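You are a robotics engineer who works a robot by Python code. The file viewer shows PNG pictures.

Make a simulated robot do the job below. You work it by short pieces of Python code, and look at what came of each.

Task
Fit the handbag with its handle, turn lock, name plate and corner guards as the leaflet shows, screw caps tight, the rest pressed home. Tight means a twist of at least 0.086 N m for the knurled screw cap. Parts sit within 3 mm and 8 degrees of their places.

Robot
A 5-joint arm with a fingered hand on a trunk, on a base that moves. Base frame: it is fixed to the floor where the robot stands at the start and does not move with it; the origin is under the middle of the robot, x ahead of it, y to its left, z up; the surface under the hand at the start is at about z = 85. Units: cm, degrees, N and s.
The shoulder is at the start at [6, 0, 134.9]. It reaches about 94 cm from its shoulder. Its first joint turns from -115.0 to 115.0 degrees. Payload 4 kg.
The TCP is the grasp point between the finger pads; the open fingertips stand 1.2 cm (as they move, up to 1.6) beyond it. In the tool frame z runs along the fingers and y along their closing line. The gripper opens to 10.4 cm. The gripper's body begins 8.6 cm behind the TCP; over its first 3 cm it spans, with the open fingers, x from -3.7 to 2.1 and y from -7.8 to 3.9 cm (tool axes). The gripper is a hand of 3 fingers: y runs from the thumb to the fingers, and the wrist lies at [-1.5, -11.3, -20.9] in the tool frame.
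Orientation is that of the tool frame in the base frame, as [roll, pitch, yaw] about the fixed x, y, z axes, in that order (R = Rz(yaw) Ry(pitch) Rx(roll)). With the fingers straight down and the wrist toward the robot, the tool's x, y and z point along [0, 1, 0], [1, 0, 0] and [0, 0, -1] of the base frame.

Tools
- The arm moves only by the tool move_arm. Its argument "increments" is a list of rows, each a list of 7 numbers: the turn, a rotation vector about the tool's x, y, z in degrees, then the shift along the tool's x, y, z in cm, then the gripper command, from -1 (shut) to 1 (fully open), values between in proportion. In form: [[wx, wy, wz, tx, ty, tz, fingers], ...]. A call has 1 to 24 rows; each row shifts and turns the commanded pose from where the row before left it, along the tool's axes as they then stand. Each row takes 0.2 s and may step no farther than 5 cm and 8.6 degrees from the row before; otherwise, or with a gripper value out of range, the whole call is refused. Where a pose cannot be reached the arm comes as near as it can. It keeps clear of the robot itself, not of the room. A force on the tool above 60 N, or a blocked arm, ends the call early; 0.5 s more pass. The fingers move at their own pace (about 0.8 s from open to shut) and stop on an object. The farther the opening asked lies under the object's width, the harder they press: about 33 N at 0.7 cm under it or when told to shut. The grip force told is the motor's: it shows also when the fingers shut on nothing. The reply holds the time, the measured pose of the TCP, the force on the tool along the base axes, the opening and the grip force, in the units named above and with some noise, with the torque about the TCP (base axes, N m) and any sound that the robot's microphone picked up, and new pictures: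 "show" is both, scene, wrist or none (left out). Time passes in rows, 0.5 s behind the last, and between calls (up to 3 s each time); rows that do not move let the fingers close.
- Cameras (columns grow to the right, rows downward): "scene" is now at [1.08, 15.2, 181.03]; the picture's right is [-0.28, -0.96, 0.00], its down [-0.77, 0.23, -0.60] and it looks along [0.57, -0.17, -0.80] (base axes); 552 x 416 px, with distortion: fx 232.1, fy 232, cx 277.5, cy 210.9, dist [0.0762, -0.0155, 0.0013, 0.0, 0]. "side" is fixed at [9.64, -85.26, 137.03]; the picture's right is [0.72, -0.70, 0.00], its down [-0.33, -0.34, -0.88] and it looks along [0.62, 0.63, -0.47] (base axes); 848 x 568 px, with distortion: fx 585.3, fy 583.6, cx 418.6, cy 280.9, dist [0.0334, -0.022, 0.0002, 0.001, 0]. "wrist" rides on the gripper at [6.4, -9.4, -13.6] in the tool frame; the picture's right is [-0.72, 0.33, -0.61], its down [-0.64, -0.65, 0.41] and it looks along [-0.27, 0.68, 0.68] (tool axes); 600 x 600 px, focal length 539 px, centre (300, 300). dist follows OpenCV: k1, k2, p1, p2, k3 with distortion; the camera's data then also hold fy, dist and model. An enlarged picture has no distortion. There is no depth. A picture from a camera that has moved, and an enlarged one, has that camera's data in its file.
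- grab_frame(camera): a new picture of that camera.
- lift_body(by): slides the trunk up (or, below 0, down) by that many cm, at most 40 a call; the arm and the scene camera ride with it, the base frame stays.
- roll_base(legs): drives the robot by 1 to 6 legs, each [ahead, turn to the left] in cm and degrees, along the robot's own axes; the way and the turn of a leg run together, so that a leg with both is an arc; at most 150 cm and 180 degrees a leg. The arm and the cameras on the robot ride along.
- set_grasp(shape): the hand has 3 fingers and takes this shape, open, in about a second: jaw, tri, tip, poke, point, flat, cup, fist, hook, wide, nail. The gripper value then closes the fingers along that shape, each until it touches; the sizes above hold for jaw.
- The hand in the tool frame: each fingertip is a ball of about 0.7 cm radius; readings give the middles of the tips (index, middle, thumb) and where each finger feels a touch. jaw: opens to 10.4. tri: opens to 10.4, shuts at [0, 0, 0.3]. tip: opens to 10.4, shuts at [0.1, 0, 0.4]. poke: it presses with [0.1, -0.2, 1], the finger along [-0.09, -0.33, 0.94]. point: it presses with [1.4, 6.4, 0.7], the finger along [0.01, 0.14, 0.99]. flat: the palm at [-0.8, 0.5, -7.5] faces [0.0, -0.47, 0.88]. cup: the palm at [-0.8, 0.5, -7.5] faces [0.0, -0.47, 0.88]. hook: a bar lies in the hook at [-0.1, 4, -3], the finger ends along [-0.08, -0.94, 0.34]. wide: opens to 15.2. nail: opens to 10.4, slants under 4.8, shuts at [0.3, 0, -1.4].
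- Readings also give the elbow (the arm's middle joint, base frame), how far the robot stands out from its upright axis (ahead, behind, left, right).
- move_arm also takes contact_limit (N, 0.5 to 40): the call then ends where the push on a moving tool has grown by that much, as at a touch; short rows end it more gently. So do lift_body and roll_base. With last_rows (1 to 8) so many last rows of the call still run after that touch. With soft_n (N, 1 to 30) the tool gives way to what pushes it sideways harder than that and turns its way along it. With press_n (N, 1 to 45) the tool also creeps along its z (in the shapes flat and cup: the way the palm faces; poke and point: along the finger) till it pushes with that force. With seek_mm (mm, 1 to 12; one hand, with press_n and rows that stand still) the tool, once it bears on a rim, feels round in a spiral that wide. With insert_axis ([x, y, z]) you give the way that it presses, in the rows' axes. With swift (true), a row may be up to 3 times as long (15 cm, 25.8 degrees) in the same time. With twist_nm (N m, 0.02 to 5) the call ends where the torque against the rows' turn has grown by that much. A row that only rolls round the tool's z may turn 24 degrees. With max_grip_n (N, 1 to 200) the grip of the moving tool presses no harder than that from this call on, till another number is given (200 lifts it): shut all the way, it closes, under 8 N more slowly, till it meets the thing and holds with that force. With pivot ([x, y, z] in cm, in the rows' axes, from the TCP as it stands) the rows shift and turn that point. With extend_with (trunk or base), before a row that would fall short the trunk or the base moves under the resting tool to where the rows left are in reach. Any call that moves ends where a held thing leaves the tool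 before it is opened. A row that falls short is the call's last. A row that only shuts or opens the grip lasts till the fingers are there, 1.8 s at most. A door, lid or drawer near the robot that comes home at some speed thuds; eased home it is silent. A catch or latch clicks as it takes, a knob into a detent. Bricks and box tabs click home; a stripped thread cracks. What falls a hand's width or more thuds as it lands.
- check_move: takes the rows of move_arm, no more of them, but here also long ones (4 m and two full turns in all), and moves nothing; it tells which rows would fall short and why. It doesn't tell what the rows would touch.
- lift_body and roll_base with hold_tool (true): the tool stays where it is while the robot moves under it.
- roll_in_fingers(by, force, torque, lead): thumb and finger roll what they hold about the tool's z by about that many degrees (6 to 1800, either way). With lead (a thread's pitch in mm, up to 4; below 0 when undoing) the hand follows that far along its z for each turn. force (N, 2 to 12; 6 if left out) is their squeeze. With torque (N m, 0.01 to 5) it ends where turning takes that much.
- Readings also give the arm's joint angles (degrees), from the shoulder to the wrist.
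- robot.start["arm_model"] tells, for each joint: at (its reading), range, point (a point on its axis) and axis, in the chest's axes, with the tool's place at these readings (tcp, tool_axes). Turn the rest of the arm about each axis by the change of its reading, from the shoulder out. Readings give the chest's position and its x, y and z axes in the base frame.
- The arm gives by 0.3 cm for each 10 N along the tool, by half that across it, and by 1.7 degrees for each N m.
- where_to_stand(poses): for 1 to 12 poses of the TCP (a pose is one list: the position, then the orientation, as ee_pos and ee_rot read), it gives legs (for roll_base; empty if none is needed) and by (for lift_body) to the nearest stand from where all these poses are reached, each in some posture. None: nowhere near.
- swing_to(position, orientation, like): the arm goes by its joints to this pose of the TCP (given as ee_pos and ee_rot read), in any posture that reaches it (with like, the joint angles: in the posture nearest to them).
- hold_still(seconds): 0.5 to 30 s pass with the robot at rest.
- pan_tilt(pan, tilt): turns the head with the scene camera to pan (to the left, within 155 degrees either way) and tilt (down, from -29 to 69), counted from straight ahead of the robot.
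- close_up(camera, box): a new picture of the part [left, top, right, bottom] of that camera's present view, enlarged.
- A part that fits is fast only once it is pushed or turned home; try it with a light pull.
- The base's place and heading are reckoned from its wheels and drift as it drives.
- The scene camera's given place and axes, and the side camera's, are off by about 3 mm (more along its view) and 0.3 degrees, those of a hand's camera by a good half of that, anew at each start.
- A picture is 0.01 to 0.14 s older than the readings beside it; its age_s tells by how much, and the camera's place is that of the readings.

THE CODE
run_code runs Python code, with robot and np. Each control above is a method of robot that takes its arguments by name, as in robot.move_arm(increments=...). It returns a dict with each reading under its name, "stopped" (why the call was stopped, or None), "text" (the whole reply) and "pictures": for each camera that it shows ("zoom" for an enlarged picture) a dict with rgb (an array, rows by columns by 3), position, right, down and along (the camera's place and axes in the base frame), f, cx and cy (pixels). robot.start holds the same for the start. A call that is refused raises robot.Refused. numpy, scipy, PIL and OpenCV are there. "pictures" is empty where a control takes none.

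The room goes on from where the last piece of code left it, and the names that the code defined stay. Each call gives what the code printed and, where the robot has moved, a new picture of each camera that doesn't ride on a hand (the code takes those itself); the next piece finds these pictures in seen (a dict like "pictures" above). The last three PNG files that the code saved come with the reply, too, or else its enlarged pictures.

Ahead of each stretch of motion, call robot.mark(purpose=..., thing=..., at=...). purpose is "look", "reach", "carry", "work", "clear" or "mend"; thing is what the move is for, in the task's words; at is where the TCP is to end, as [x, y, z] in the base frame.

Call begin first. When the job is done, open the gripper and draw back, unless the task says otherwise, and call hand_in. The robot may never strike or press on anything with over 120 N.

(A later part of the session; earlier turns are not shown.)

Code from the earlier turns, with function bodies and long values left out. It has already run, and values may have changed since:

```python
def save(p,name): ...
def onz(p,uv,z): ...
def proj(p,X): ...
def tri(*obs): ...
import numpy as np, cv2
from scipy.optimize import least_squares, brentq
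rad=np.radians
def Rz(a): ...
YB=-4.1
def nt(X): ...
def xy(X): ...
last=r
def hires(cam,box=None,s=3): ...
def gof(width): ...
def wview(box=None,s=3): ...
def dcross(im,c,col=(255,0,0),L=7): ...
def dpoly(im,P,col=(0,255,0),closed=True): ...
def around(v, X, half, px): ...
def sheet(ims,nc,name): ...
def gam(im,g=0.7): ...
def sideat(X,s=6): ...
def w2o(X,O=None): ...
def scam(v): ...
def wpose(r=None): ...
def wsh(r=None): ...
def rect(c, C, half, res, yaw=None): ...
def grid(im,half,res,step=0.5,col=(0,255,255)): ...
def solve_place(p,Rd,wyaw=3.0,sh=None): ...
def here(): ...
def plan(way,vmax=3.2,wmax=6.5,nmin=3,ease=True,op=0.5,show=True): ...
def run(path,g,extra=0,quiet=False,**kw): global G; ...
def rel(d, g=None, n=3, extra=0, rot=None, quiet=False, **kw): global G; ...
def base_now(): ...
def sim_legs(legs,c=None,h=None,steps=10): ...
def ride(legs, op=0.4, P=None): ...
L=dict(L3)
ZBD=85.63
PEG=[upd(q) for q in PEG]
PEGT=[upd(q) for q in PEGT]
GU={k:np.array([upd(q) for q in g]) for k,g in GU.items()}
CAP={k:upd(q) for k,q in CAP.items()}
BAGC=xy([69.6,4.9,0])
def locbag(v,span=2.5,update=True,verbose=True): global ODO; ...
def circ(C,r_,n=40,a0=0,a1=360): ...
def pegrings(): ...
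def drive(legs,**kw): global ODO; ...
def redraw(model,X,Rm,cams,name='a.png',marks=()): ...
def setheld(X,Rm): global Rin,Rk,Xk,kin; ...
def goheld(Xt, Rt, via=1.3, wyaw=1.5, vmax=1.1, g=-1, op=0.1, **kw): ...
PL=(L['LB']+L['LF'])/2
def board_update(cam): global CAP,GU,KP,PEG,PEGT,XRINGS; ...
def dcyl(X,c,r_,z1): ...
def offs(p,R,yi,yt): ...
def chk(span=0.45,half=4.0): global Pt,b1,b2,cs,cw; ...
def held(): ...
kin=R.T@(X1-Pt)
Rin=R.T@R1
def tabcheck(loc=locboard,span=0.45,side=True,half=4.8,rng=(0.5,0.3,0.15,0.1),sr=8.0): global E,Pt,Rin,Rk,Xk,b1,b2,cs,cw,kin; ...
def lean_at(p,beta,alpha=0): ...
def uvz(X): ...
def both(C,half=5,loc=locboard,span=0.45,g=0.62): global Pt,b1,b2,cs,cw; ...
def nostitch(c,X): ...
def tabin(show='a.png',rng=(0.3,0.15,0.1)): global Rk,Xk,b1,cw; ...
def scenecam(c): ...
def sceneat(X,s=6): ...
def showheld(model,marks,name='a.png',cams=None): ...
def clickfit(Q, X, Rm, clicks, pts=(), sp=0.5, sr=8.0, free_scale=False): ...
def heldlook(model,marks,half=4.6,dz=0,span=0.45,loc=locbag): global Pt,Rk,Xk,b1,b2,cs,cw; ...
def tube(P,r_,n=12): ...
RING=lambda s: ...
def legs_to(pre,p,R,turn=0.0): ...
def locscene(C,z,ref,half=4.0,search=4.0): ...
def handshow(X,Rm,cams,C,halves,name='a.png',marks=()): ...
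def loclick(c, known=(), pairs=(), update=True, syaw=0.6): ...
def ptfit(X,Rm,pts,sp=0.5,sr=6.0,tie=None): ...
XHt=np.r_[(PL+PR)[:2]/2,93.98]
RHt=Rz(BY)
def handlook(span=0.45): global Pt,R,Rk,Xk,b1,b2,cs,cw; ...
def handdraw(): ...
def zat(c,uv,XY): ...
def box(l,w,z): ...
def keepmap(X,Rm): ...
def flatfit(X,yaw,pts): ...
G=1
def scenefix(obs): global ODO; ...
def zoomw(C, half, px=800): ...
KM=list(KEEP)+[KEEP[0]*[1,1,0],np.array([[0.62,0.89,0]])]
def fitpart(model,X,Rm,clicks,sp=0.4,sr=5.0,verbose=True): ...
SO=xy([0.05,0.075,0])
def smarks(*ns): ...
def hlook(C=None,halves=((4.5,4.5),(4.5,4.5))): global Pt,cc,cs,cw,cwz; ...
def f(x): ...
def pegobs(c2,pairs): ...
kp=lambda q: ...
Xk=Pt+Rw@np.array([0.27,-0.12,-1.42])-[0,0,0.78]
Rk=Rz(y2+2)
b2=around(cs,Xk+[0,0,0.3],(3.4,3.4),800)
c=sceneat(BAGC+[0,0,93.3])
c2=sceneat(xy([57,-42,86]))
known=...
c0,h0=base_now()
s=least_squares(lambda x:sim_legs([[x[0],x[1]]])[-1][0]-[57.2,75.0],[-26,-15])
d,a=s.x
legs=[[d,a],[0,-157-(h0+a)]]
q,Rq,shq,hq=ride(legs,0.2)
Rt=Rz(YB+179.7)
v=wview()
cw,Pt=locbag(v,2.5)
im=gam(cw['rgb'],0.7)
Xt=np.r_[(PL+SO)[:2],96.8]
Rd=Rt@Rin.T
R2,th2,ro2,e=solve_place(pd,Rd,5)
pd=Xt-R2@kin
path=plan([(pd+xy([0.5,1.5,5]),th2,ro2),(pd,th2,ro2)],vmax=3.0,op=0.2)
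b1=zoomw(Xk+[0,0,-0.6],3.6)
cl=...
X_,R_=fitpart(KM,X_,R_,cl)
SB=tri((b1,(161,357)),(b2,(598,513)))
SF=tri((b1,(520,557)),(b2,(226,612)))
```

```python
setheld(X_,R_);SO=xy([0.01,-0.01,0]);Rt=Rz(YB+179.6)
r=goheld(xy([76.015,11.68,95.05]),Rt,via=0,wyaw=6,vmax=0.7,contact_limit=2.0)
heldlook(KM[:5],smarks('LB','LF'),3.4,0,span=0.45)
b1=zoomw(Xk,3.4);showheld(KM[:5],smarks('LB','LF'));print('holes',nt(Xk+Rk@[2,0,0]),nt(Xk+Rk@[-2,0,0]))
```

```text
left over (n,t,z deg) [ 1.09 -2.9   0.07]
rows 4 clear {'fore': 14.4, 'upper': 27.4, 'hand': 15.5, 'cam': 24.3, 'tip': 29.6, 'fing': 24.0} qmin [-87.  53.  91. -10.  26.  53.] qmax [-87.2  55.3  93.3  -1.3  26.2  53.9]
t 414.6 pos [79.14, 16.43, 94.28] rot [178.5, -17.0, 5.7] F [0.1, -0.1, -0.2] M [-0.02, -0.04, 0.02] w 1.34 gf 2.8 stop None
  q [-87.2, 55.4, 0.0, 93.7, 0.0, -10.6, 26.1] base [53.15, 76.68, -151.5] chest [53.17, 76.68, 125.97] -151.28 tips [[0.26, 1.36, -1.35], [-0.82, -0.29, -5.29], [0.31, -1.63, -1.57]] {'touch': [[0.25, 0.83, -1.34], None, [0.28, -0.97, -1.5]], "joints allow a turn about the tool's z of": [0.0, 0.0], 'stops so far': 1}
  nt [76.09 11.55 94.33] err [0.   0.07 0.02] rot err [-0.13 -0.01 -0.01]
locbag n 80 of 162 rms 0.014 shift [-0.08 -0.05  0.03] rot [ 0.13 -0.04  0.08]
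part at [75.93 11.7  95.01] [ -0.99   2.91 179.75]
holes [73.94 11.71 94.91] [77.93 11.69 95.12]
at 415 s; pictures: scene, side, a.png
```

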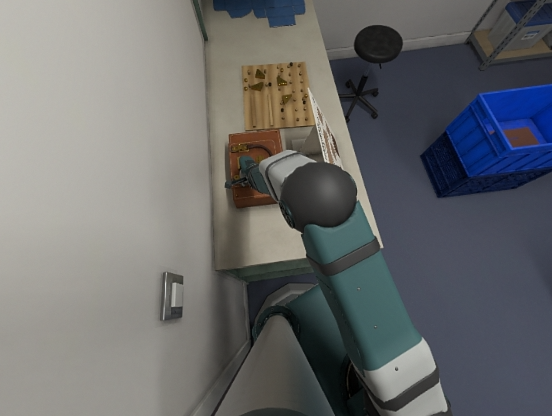

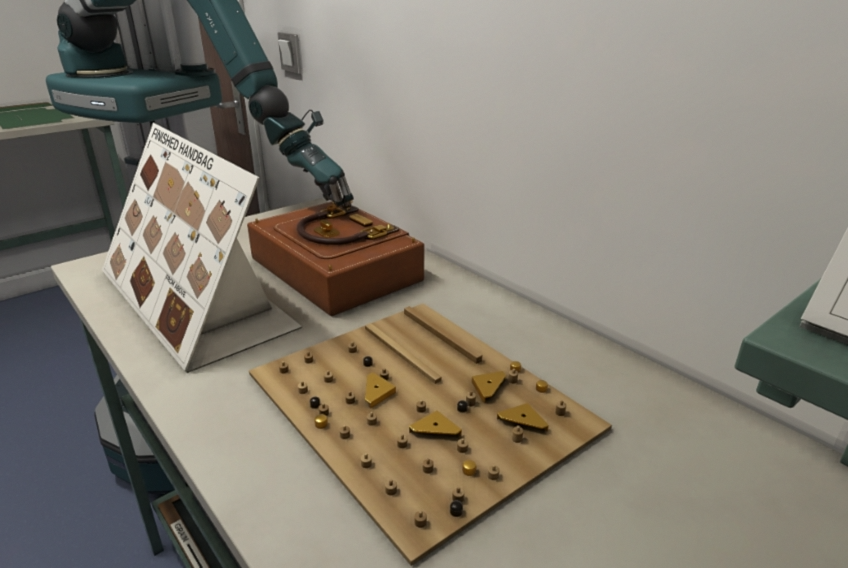

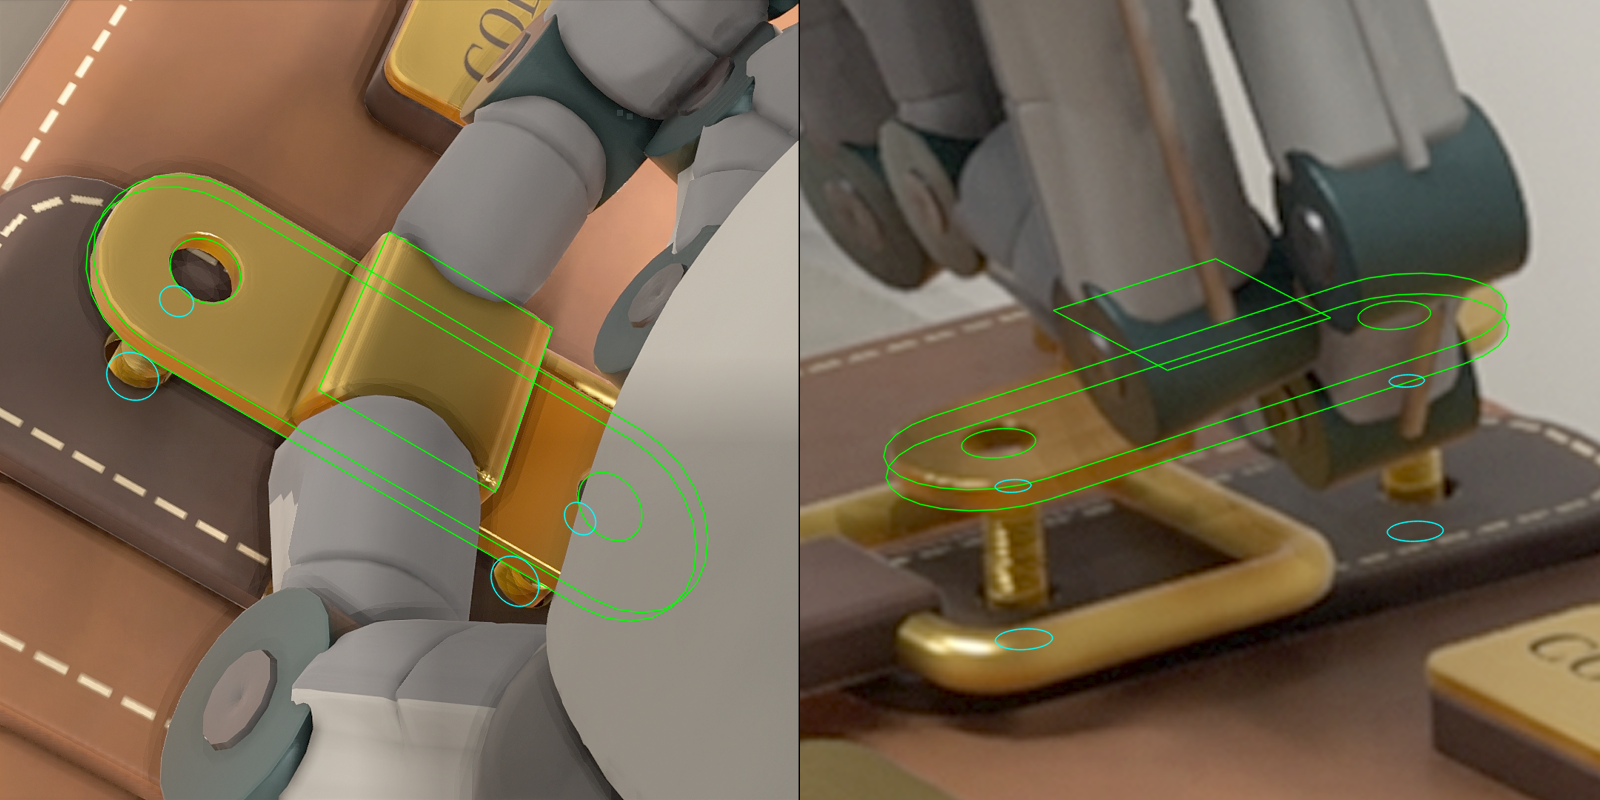

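```python
p,th,ro=here()
r=run(plan([(p+xy([0.09,-0.01,-0.15]),th,ro),(p+xy([0.09,-0.01,-0.6]),th,ro)],vmax=0.22,nmin=4,op=0.2,show=False),-1,extra=1,contact_limit=1.5)
heldlook(KM[:5],smarks('LB','LF'),3.4,0,span=0.45)
b1=zoomw(Xk,3.4);showheld(KM[:5],smarks('LB','LF'));print('holes',nt(Xk+Rk@[2,0,0]),nt(Xk+Rk@[-2,0,0]))
```

```text
t 415.8 pos [79.29, 16.42, 93.62] rot [178.6, -17.0, 5.7] F [1.2, -1.2, -0.5] M [0.04, 0.03, 0.01] w 1.34 gf 3.1 stop None
  q [-87.3, 56.3, 0.0, 93.1, 0.0, -11.0, 26.3] base [53.15, 76.68, -151.5] chest [53.17, 76.68, 125.97] -151.29 tips [[0.26, 1.36, -1.35], [-0.82, -0.29, -5.29], [0.31, -1.63, -1.57]] {'touch': [[0.32, 0.79, -1.33], None, [0.34, -1.05, -1.6]], "joints allow a turn about the tool's z of": [0.0, 0.0], 'stops so far': 1}
  nt [76.16 11.44 93.72] err [ 0.06 -0.05 -0.01] rot err [-0.01 -0.06 -0.11]
locbag n 80 of 158 rms 0.013 shift [0.03 0.06 0.03] rot [ 0.11 -0.04  0.04]
part at [76.11 11.7  94.41] [ -1.     3.01 179.77]
holes [74.11 11.71 94.31] [78.11 11.69 94.52]
at 416 s; pictures: scene, side, a.png
```

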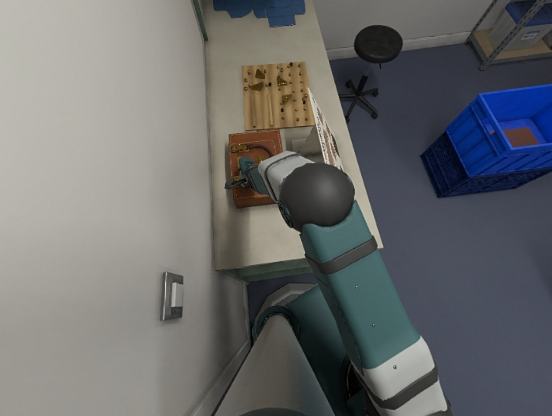

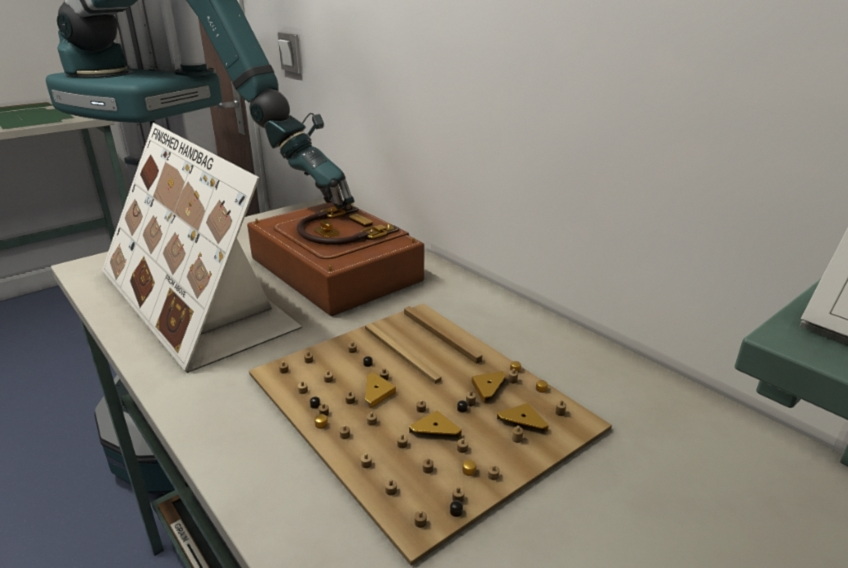

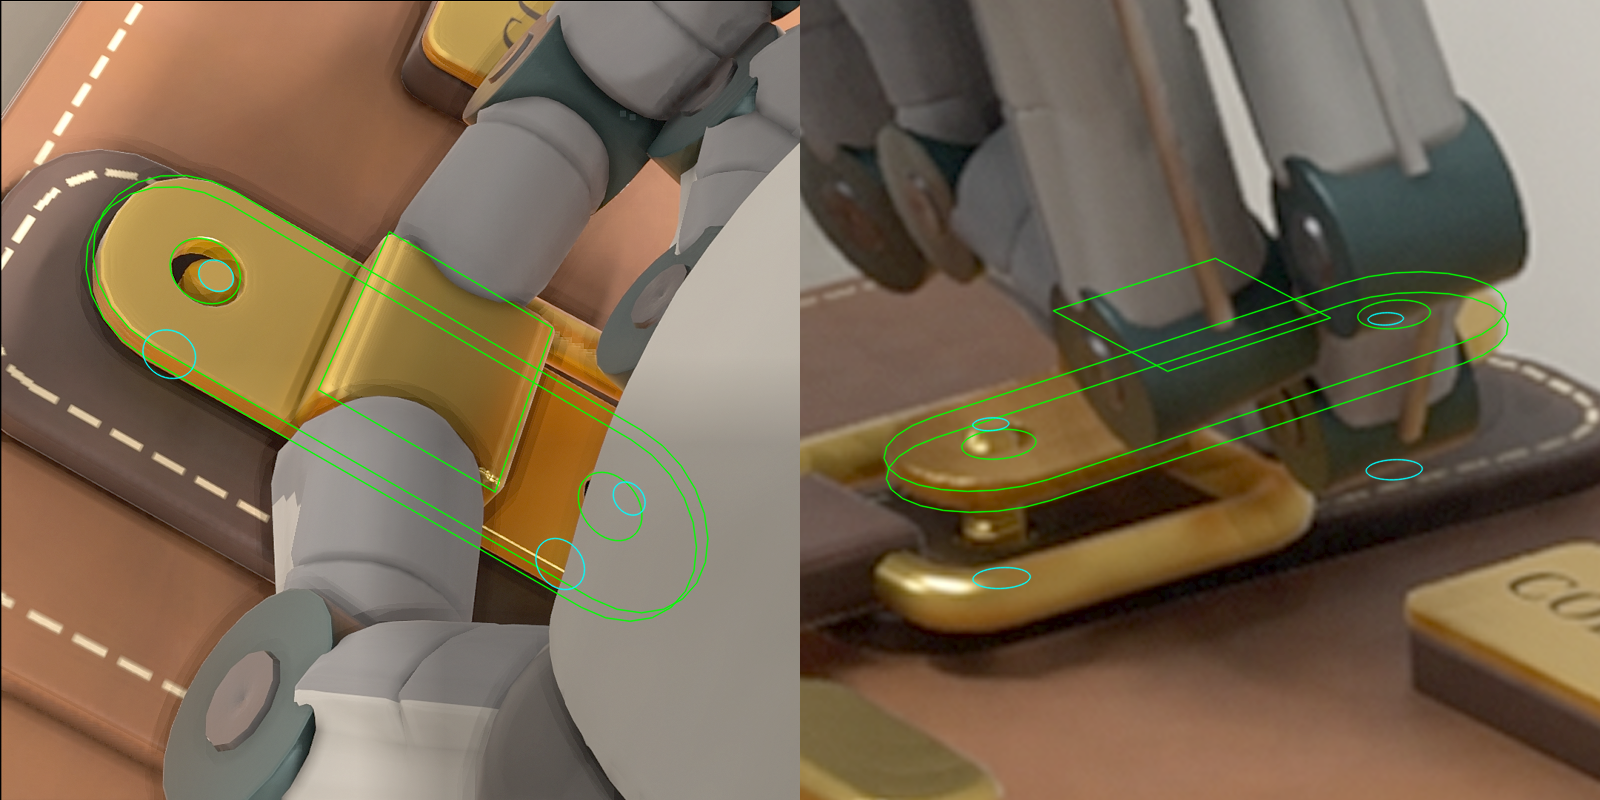

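```python
r=rel([-0.04,0,-0.13],n=2,contact_limit=1.0,quiet=True);held()
robot.mark(purpose='clear',thing='second keeper',at=[round(float(x),1) for x in w2o(wpose()[0]+[0,0,3])])
r=rel([0,0,0.04],g=gof(2.5),n=1,extra=2,quiet=True)
r=rel([0,0,3.0],n=4)
v=wview();cw,Pt=locbag(v,0.45);cs=scam(sideat(PL));Xk=np.r_[(PL+SO)[:2],93.76];Rk=Rt
b1=zoomw(Xk,4.5);b2=around(cs,Xk,(4.5,4.5),800);showheld(KM[:5],smarks('LB','LF'))
handshow(XHt,RHt,(b1,cs),PL+xy([-1,0,-0.6]),((4,4),(4.5,4.5)),name='b.png');
```

```text
nt [76.16 11.47 93.6 ] stop None
touch [[0.33, 0.78, -1.33], None, [0.31, -0.96, -1.57]] tips [[0.26, 1.36, -1.35], [-0.82, -0.29, -5.29], [0.31, -1.63, -1.57]] w 1.34
  nt [76.08 11.54 93.62] stop None
t 419.2 pos [79.07, 16.58, 96.51] rot [178.6, -17.0, 5.7] F [0.3, 0.6, -0.2] M [-0.02, 0.03, 0.05] w 2.65 gf 0.2 stop None
  q [-87.3, 52.4, 0.0, 95.0, 0.0, -8.9, 26.2] base [53.15, 76.68, -151.5] chest [53.17, 76.69, 125.97] -151.28 tips [[0.2, 1.96, -1.39], [-0.92, -0.39, -4.72], [0.33, -2.06, -1.53]] {"joints allow a turn about the tool's z of": [0.0, 0.0], 'stops so far': 1}
  nt [76.05 11.69 96.55] stop None
locbag n 90 of 177 rms 0.013 shift [ 0.03 -0.05  0.02] rot [ 0.1  -0.05 -0.1 ]
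at 419 s; pictures: scene, side, a.png, b.png
```

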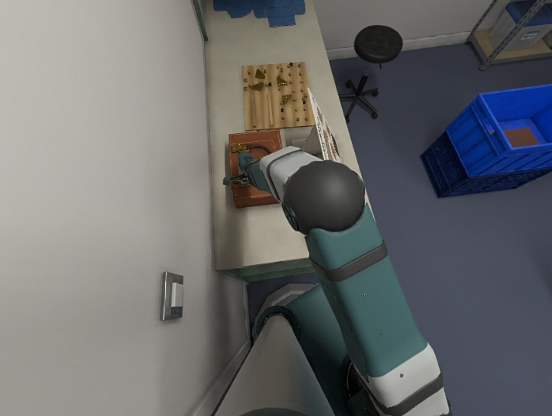

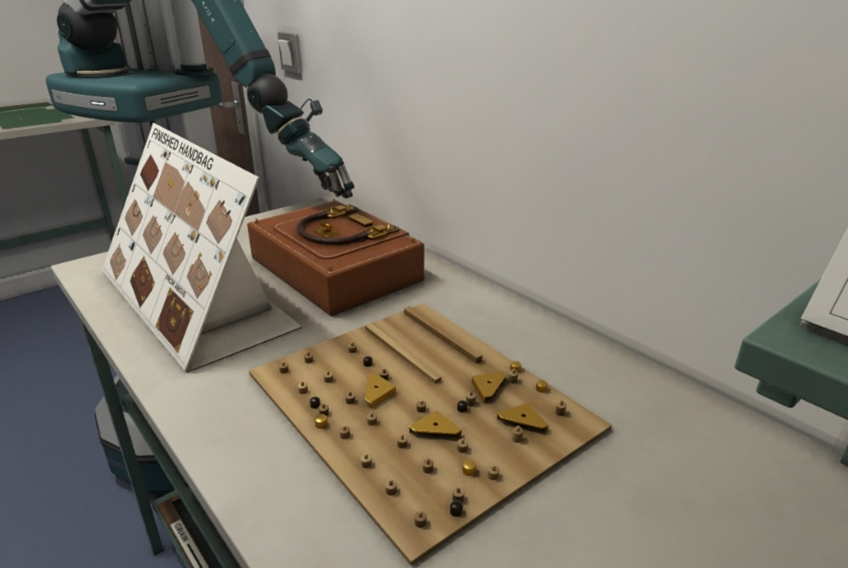

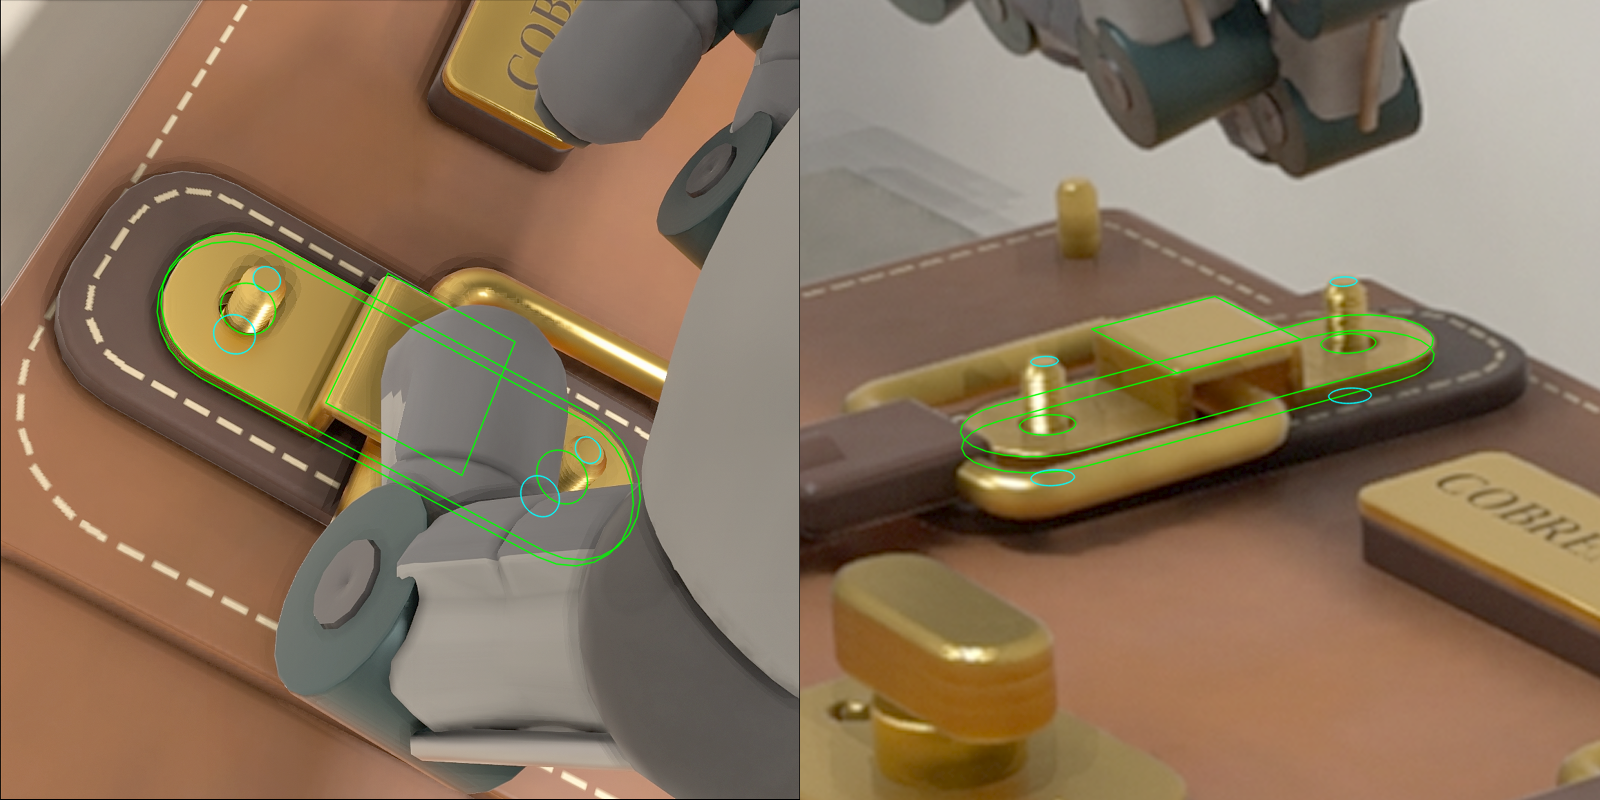

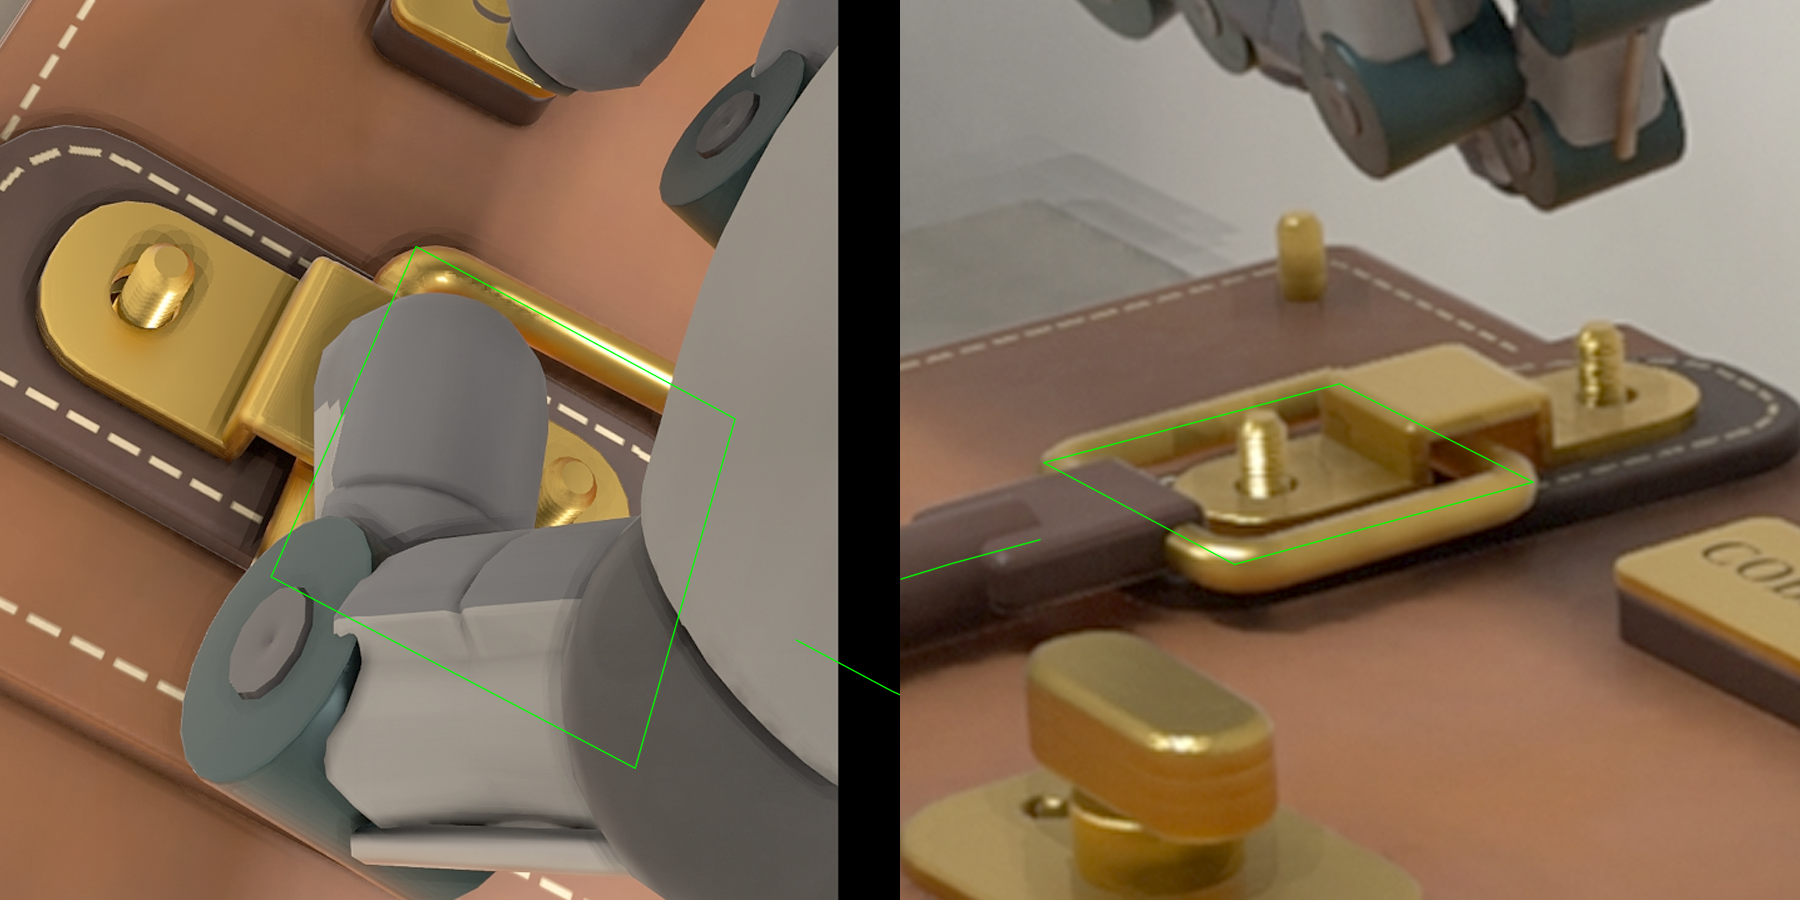

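```python
print(robot.start['stands out'],last['stands out'],CAP)
ims=[];CC={}
for k in ('s2','s4','b4','b3'):
    X=xy(np.r_[CAP[k][:2],ZBD]);c=around(scam(sideat(X)),X+[0,0,0.55],(1.3,1.3),520);CC[k]=c;im=gam(c['rgb'],0.6 if k[0]=='s' else 0.45)
    ims.append(im.copy())
    r_=0.725 if k[0]=='s' else 0.65
    for z in (0,0.9): dpoly(im,proj(c,circ(X+[0,0,z],r_)))
    dcross(im,proj(c,X+[0,0,1.1]));ims.append(im)
sheet(ims[0::2]+ims[1::2],4,'a.png')
```

```text
[46.0, 28.6, 32.6, 32.6] [28.6, 28.6, 70.8, 32.6] {'s1': array([ 43.58, -32.29,  86.71]), 's2': array([ 52.55, -50.01,  86.71]), 's3': array([ 71.45, -40.39,  86.71]), 's4': array([ 70.8 , -45.71,  86.71]), 'b2': array([ 44.86, -28.72,  86.71]), 'b3': array([ 59.35, -41.82,  86.71]), 'b4': array([ 47.31, -53.39,  86.71]), 'b1': array([ 55.62, -25.87,  86.71])}
at 419 s; pictures: none, as the robot has not moved
```

View /workdir/runs/start0/a.png

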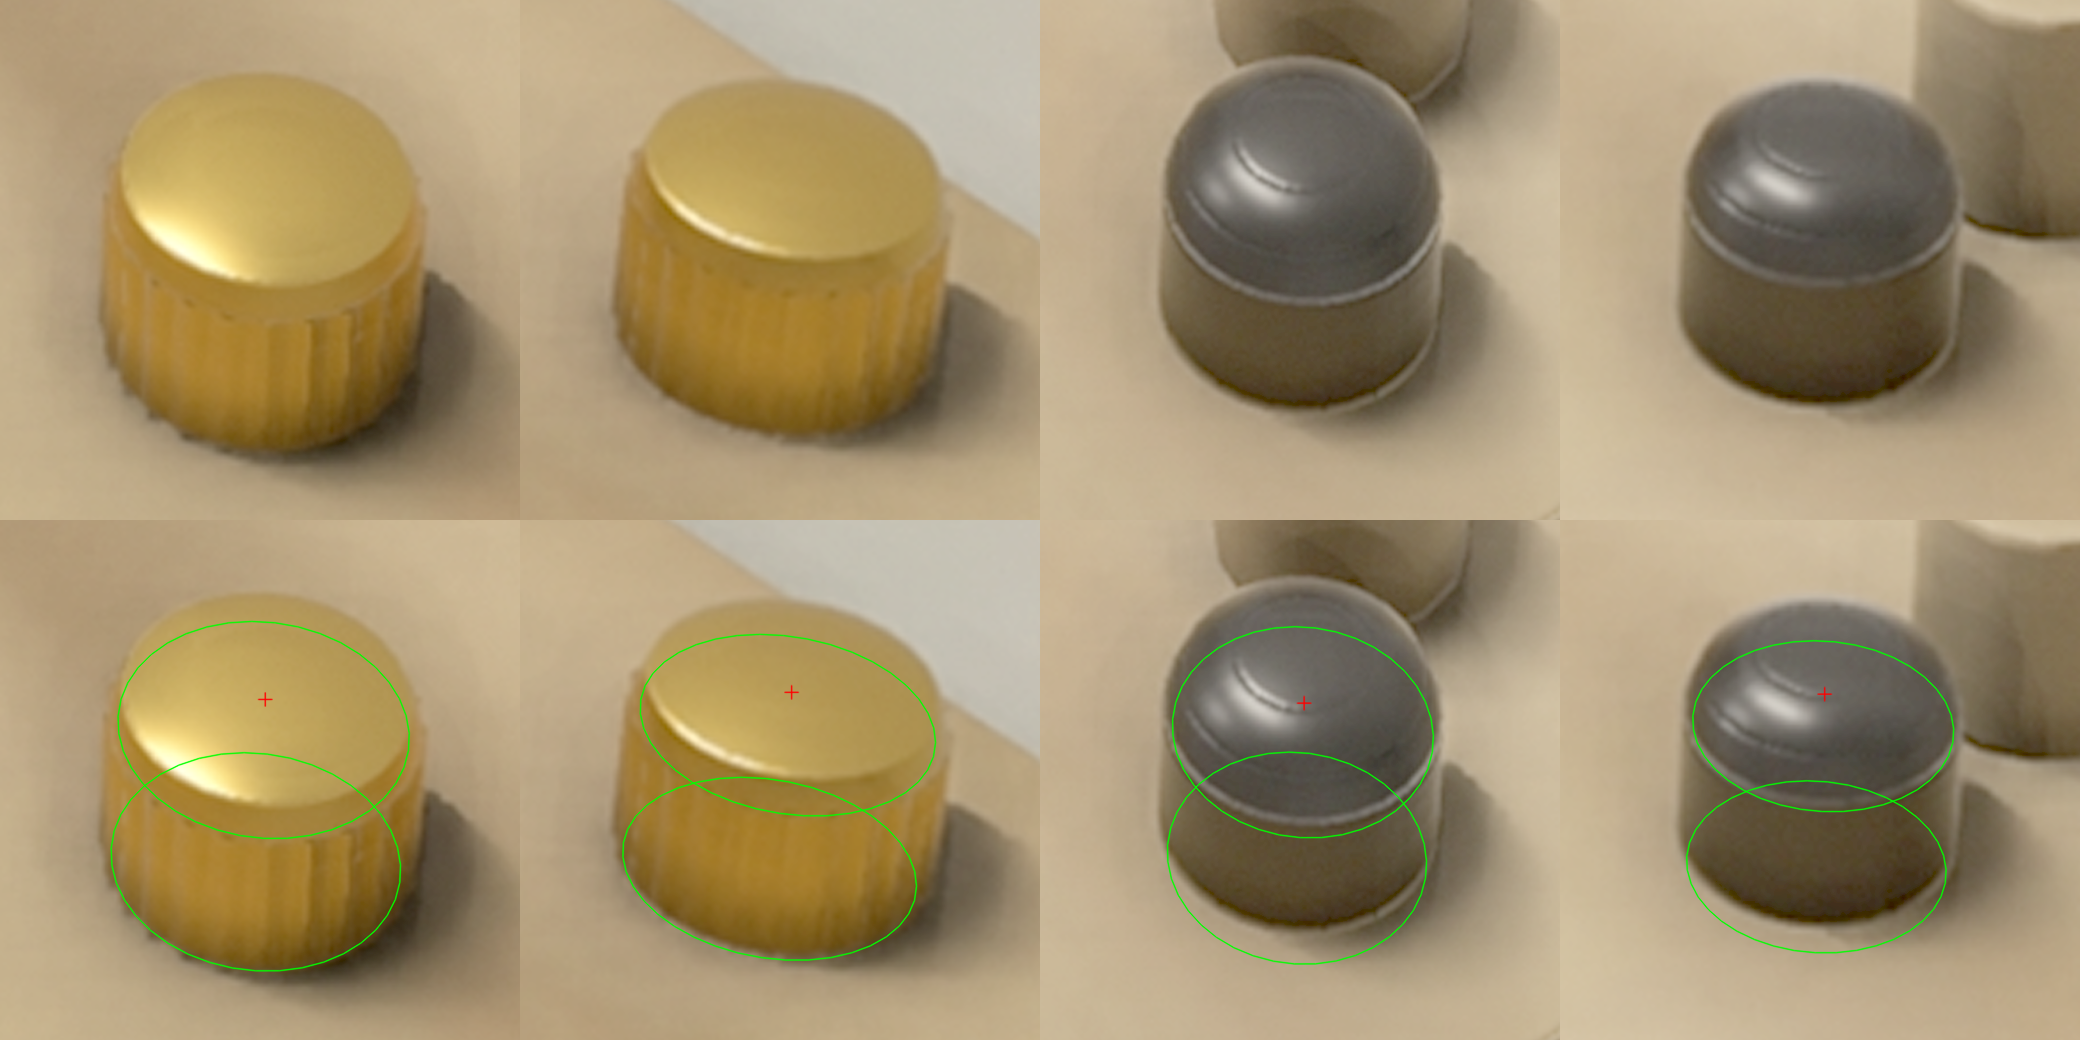

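```python
cb=scam(hires('side',[235,280,625,568],6));board_update(cb)
for k in ('s1','s2','s3','s4','b1','b2','b3','b4'):
    q=CAP[k];print(k,q[:2].round(2),[((np.array(p_[:2])-q[:2]).round(1).tolist()) for p_ in list(PEG)+list(PEGT) if np.linalg.norm(np.array(p_[:2])-q[:2])<5.6],[(n_,(c_[:2]-q[:2]).round(1).tolist()) for n_,c_ in CAP.items() if n_!=k and np.linalg.norm(c_[:2]-q[:2])<5.6])
for k,g in GU.items(): print(k,np.round(g[:,:2],2).tolist())
C=xy([57,-38,ZBD+1.1]);im=gam(rect(cb,C,(19,18),0.03),0.7);save(grid(im,(19,18),0.03,1.0),'a.png')
```

```text
board moved [ 0.01 -0.    0.  ] 0.01 n 21
s1 [ 43.59 -32.29] [[5.4, 1.4], [1.4, 1.6], [1.2, -3.7]] [('b2', [1.3, 3.6])]
s2 [ 52.56 -50.01] [[-3.5, 3.2], [-3.8, -2.1], [1.8, 3.0], [1.6, -2.3]] []
s3 [ 71.45 -40.39] [[-2.3, -1.5]] [('s4', [-0.6, -5.3])]
s4 [ 70.81 -45.71] [[-1.6, 3.8], [-2.0, -4.7]] [('s3', [0.6, 5.3])]
b1 [ 55.63 -25.87] [[0.0, -4.0]] []
b2 [ 44.87 -28.72] [[4.1, -2.1], [0.1, -2.0]] [('s1', [-1.3, -3.6])]
b3 [ 59.36 -41.83] [[-4.1, 3.5], [1.8, 0.3]] []
b4 [ 47.32 -53.39] [[1.5, 1.3], [-3.7, 1.5]] []
g1 [[54.74, -33.43], [54.23, -28.82], [53.25, -28.91], [50.01, -32.87], [50.11, -33.9], [52.73, -31.75]]
g2 [[55.85, -40.68], [51.19, -40.65], [51.16, -41.81], [54.73, -45.38], [55.78, -45.39], [54.0, -42.51]]
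g3 [[64.4, -38.49], [62.47, -42.79], [63.4, -43.19], [68.19, -41.36], [68.62, -40.41], [65.35, -40.92]]
g4 [[66.01, -47.21], [61.5, -46.08], [61.25, -47.06], [63.83, -51.46], [64.86, -51.69], [63.76, -48.53]]
at 419 s; pictures: a.png
```

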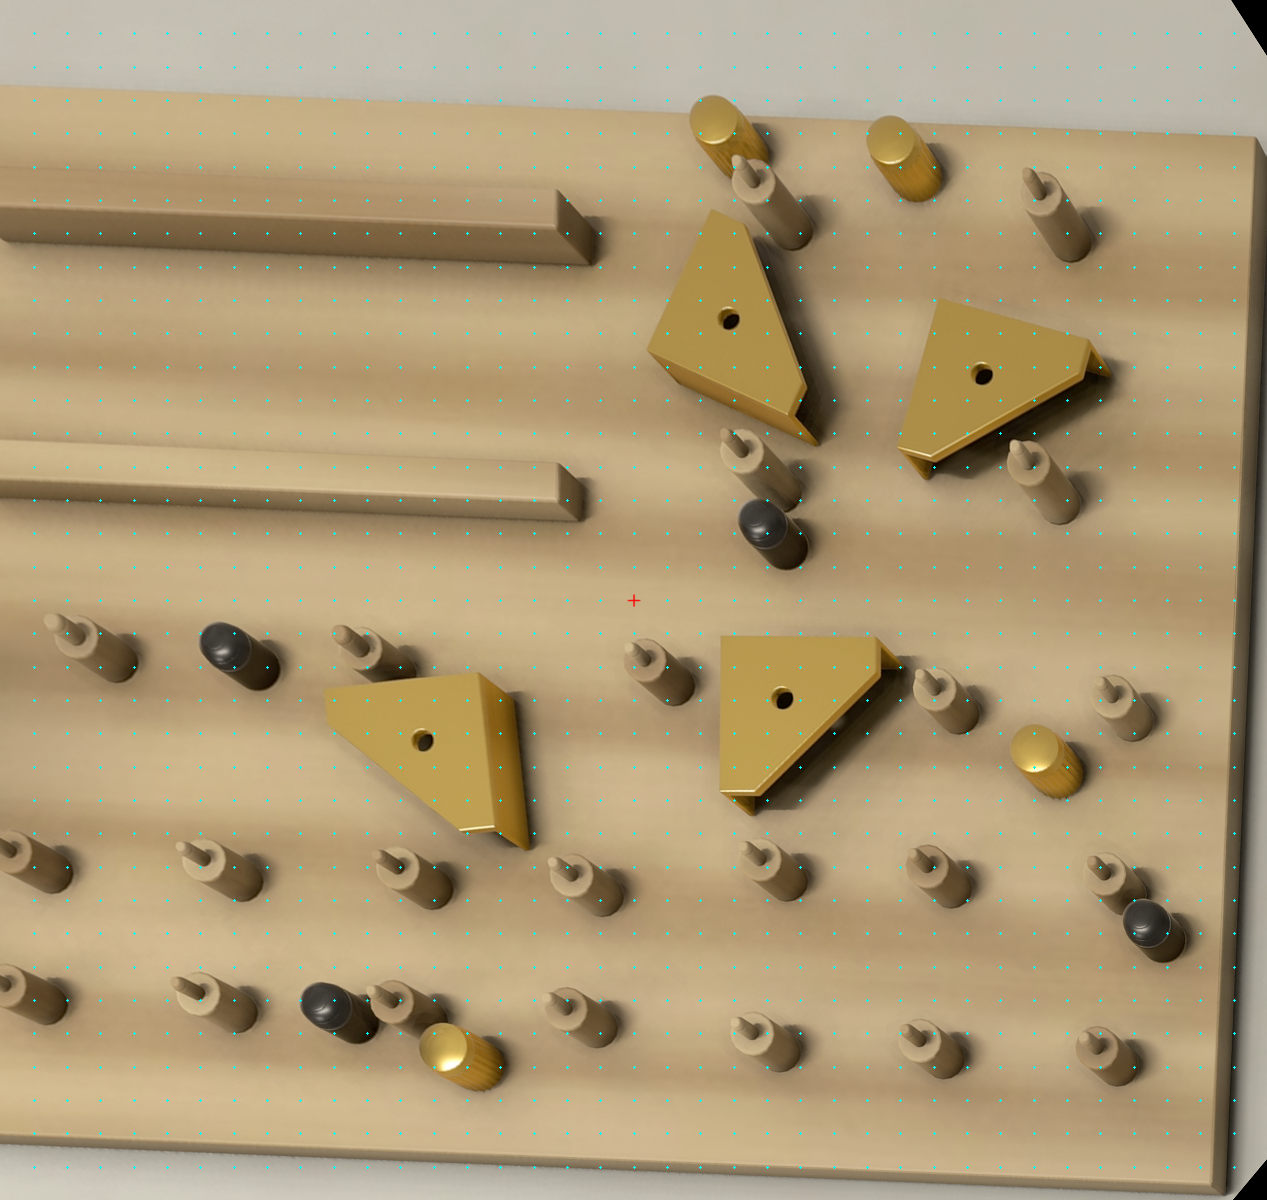

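```python
sh,h=wsh();p,th,ro=here();c0,h0=base_now()
pc=xy([55.5,16.5,121])
robot.mark(purpose='clear',thing='second keeper',at=[round(float(x),1) for x in w2o(pc)])
path=plan([(p+xy([-0.5,0.5,8]),th-3,ro-3),(xy([67,14.5,117]),15,8),(pc,0,0)],vmax=3.6,op=0.3)
r=run(path,G)
if not r['stopped']:
    r=drive([[0,-13-h0]],hold_tool=True);print(last['stands out'])
```

```text
rows 12 clear {'fore': 15.8, 'upper': 29.3, 'hand': 14.6, 'cam': 24.2, 'tip': 8.2, 'fing': 9.9} qmin [-87.  35.  67.  -7.   0.  52.] qmax [-70.3  50.2  96.3  75.1  25.9  62. ]
t 422.1 pos [58.21, 18.89, 121.03] rot [-143.1, 0.0, 9.1] F [-0.3, -0.7, 0.0] M [-0.04, -0.01, -0.02] w 2.61 gf 0.1 stop None
  q [-70.3, 38.6, 0.0, 66.4, 0.0, 74.9, -0.1] base [53.16, 76.68, -151.5] chest [53.17, 76.72, 125.97] -151.28 tips [[0.2, 1.96, -1.39], [-0.92, -0.39, -4.72], [0.33, -2.06, -1.53]] {"joints allow a turn about the tool's z of": [0.0, 0.0], 'stops so far': 1}
  nt [ 55.58  16.35 121.05] err [ 0.08 -0.15  0.05] rot err [-0.11  0.    0.14]
t 432.4 pos [58.34, 18.98, 121.1] rot [-142.8, 0.0, 9.3] F [0.0, -0.2, 0.3] M [0.02, -0.01, 0.0] w 2.61 gf 0.1 stop stopped in leg 1: the robot was blocked (the scanner: something stands in the base's way); the commanded pose is now the measured one
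  q [-17.9, 32.2, 0.0, 76.9, 0.0, 71.0, -3.7] base [53.25, 76.75, -102.3] chest [53.18, 76.73, 125.97] -102.27 tips [[0.2, 1.96, -1.39], [-0.92, -0.39, -4.72], [0.33, -2.06, -1.53]] {'stops so far': 2, 'stopped in leg 1': "the robot was blocked (the scanner: something stands in the base's way); the commanded pose is now the measured one"}
  base [57.16 74.36] -108.0810176789616 tcp [ 56.42  16.35 121.11]
[64.2, 28.6, 32.6, 32.6]
at 432 s; pictures: scene, side
```

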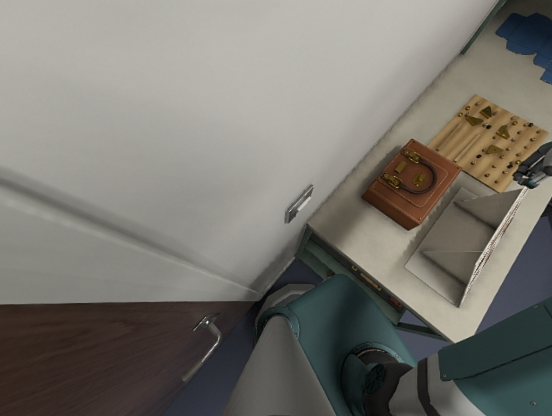

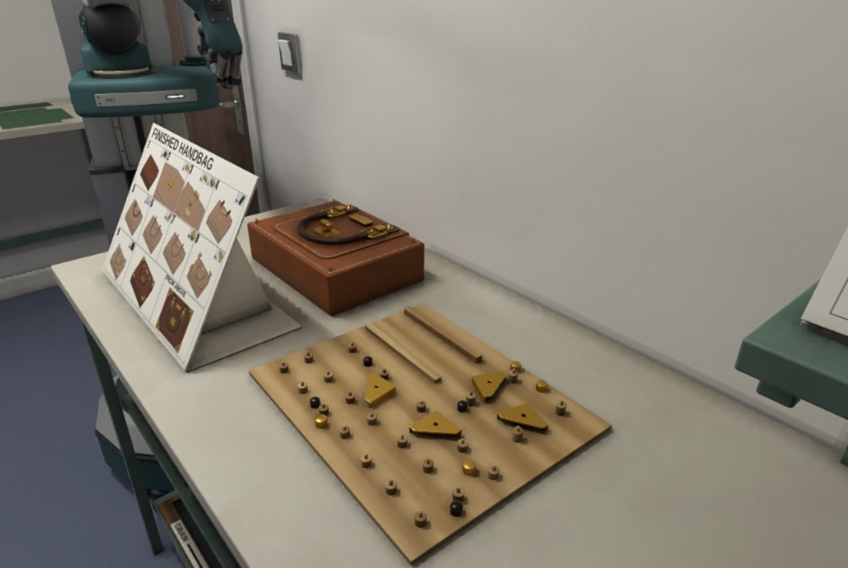

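```python
c0,h0=base_now()
robot.mark(purpose='mend',thing='base (turn back from the wall)',at=[round(float(x),1) for x in w2o(wpose()[0])])
r=drive([[0,-184-h0]],hold_tool=True)
c=sceneat(BAGC+[0,0,93.3]);im=gam(c['rgb'],0.7)
for n_ in ('LB','LF','RB','RF','cBL','cBR','cFR'): dcross(im,proj(c,L[n_]),(0,255,0),5)
save(im,'a.png')
```

```text
t 443.5 pos [60.5, 19.16, 121.06] rot [-142.8, 0.0, 11.5] F [0.5, 0.0, 0.4] M [0.0, 0.01, 0.0] w 2.61 gf 0.0 stop None
  q [-97.6, 45.2, 0.0, 55.1, 0.0, 79.9, 0.0] base [53.42, 76.92, -176.0] chest [53.18, 76.69, 125.97] -176.14 tips [[0.2, 1.96, -1.39], [-0.92, -0.39, -4.72], [0.33, -2.06, -1.53]] {'stops so far': 2}
  base [57.16 74.32] -182.9819621245341 tcp [ 57.47  16.3  121.06]
at 444 s; pictures: scene, side, a.png
```

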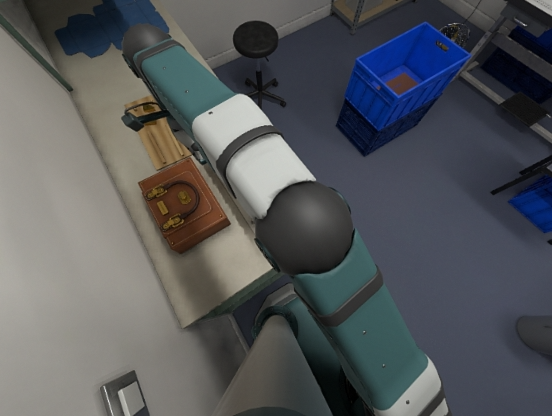

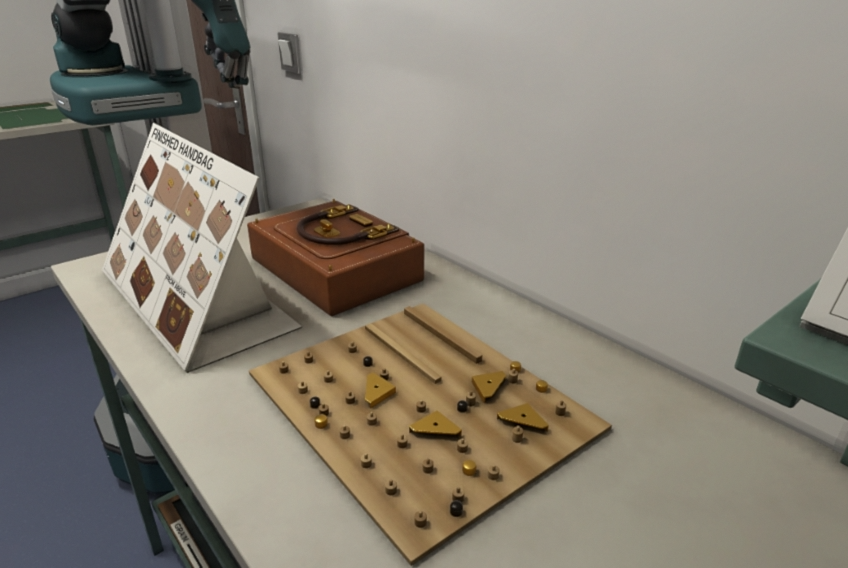

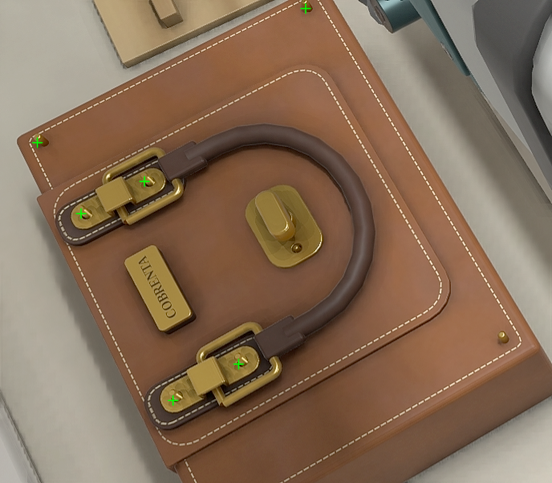

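```python
print('cFL',nt(onz(c,(501,335),93.88)),'cBR',nt(onz(c,(40,138),93.88)),'cFR',nt(onz(c,(306,6),93.88)))
def legs_home(target,hend=-90.0):
    c0,h0=base_now()
    s=least_squares(lambda x:sim_legs([[0,x[0]-h0],[x[1],-180-x[0]]])[-1][0]-[29.0,78.3],[-195,27]);pre=[[0,s.x[0]-h0],[s.x[1],-180-s.x[0]]]
    s=least_squares(lambda x:sim_legs(pre+[[36.3*rad(x[0]),x[0]],[x[1],hend+180-x[0]]])[-1][0]-target,[95,70])
    legs=pre+[[36.3*rad(s.x[0]),s.x[0]],[s.x[1],hend+180-s.x[0]]]
    P=np.array([c for c,h in sim_legs(legs,steps=20)]);print('leg clearance',(np.linalg.norm(P-[29.2,41.9],axis=1)-32.6).min().round(1));return legs
legs=legs_home([-2.8,-31.0]);ride(legs,0.3)
X4=xy(np.r_[CAP['s4'][:2],ZBD])
robot.mark(purpose='reach',thing='first screw cap',at=[round(float(x),1) for x in w2o(X4+[0,0,1.5])])
r=drive(legs)
c2=sceneat(xy([57,-38,86]));im2=gam(c2['rgb'],0.7)
for X,r_ in pegrings(): dpoly(im2,proj(c2,circ(X,r_)))
save(im2,'a.png')
```

```text
cFL [60.75 17.88 93.88] cBR [78.3  -8.7  93.88] cFR [60.69 -8.48 93.88]
leg clearance 3.8
legs [[0.0, -13.1], [28.5, 16.1], [61.5, 97.1], [68.6, -7.1]] end base [ -2.77 -30.97] -90.0 tcp [ 55.15 -27.63 121.06] clear {'fore': 28.2, 'upper': 31.5, 'hand': 13.8, 'cam': 24.3, 'tip': 6.9, 'fing': 8.7}
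t 454.1 pos [64.13, -22.74, 121.03] rot [-142.9, -0.1, 104.6] F [0.2, 0.2, 0.0] M [-0.02, -0.01, 0.01] w 2.61 gf 0.1 stop None
  q [-97.6, 45.1, 0.0, 55.1, 0.0, 79.9, 0.1] base [6.59, -33.01, -83.0] chest [7.12, -33.15, 125.85] -82.99 tips [[0.2, 1.96, -1.39], [-0.92, -0.39, -4.72], [0.33, -2.06, -1.53]] {'stops so far': 2, 'cut short': 'leg 3'}
  base [ -3.14 -31.84] -88.53497344344228 tcp [ 54.66 -27.04 121.04]
at 454 s; pictures: scene, side, a.png
```

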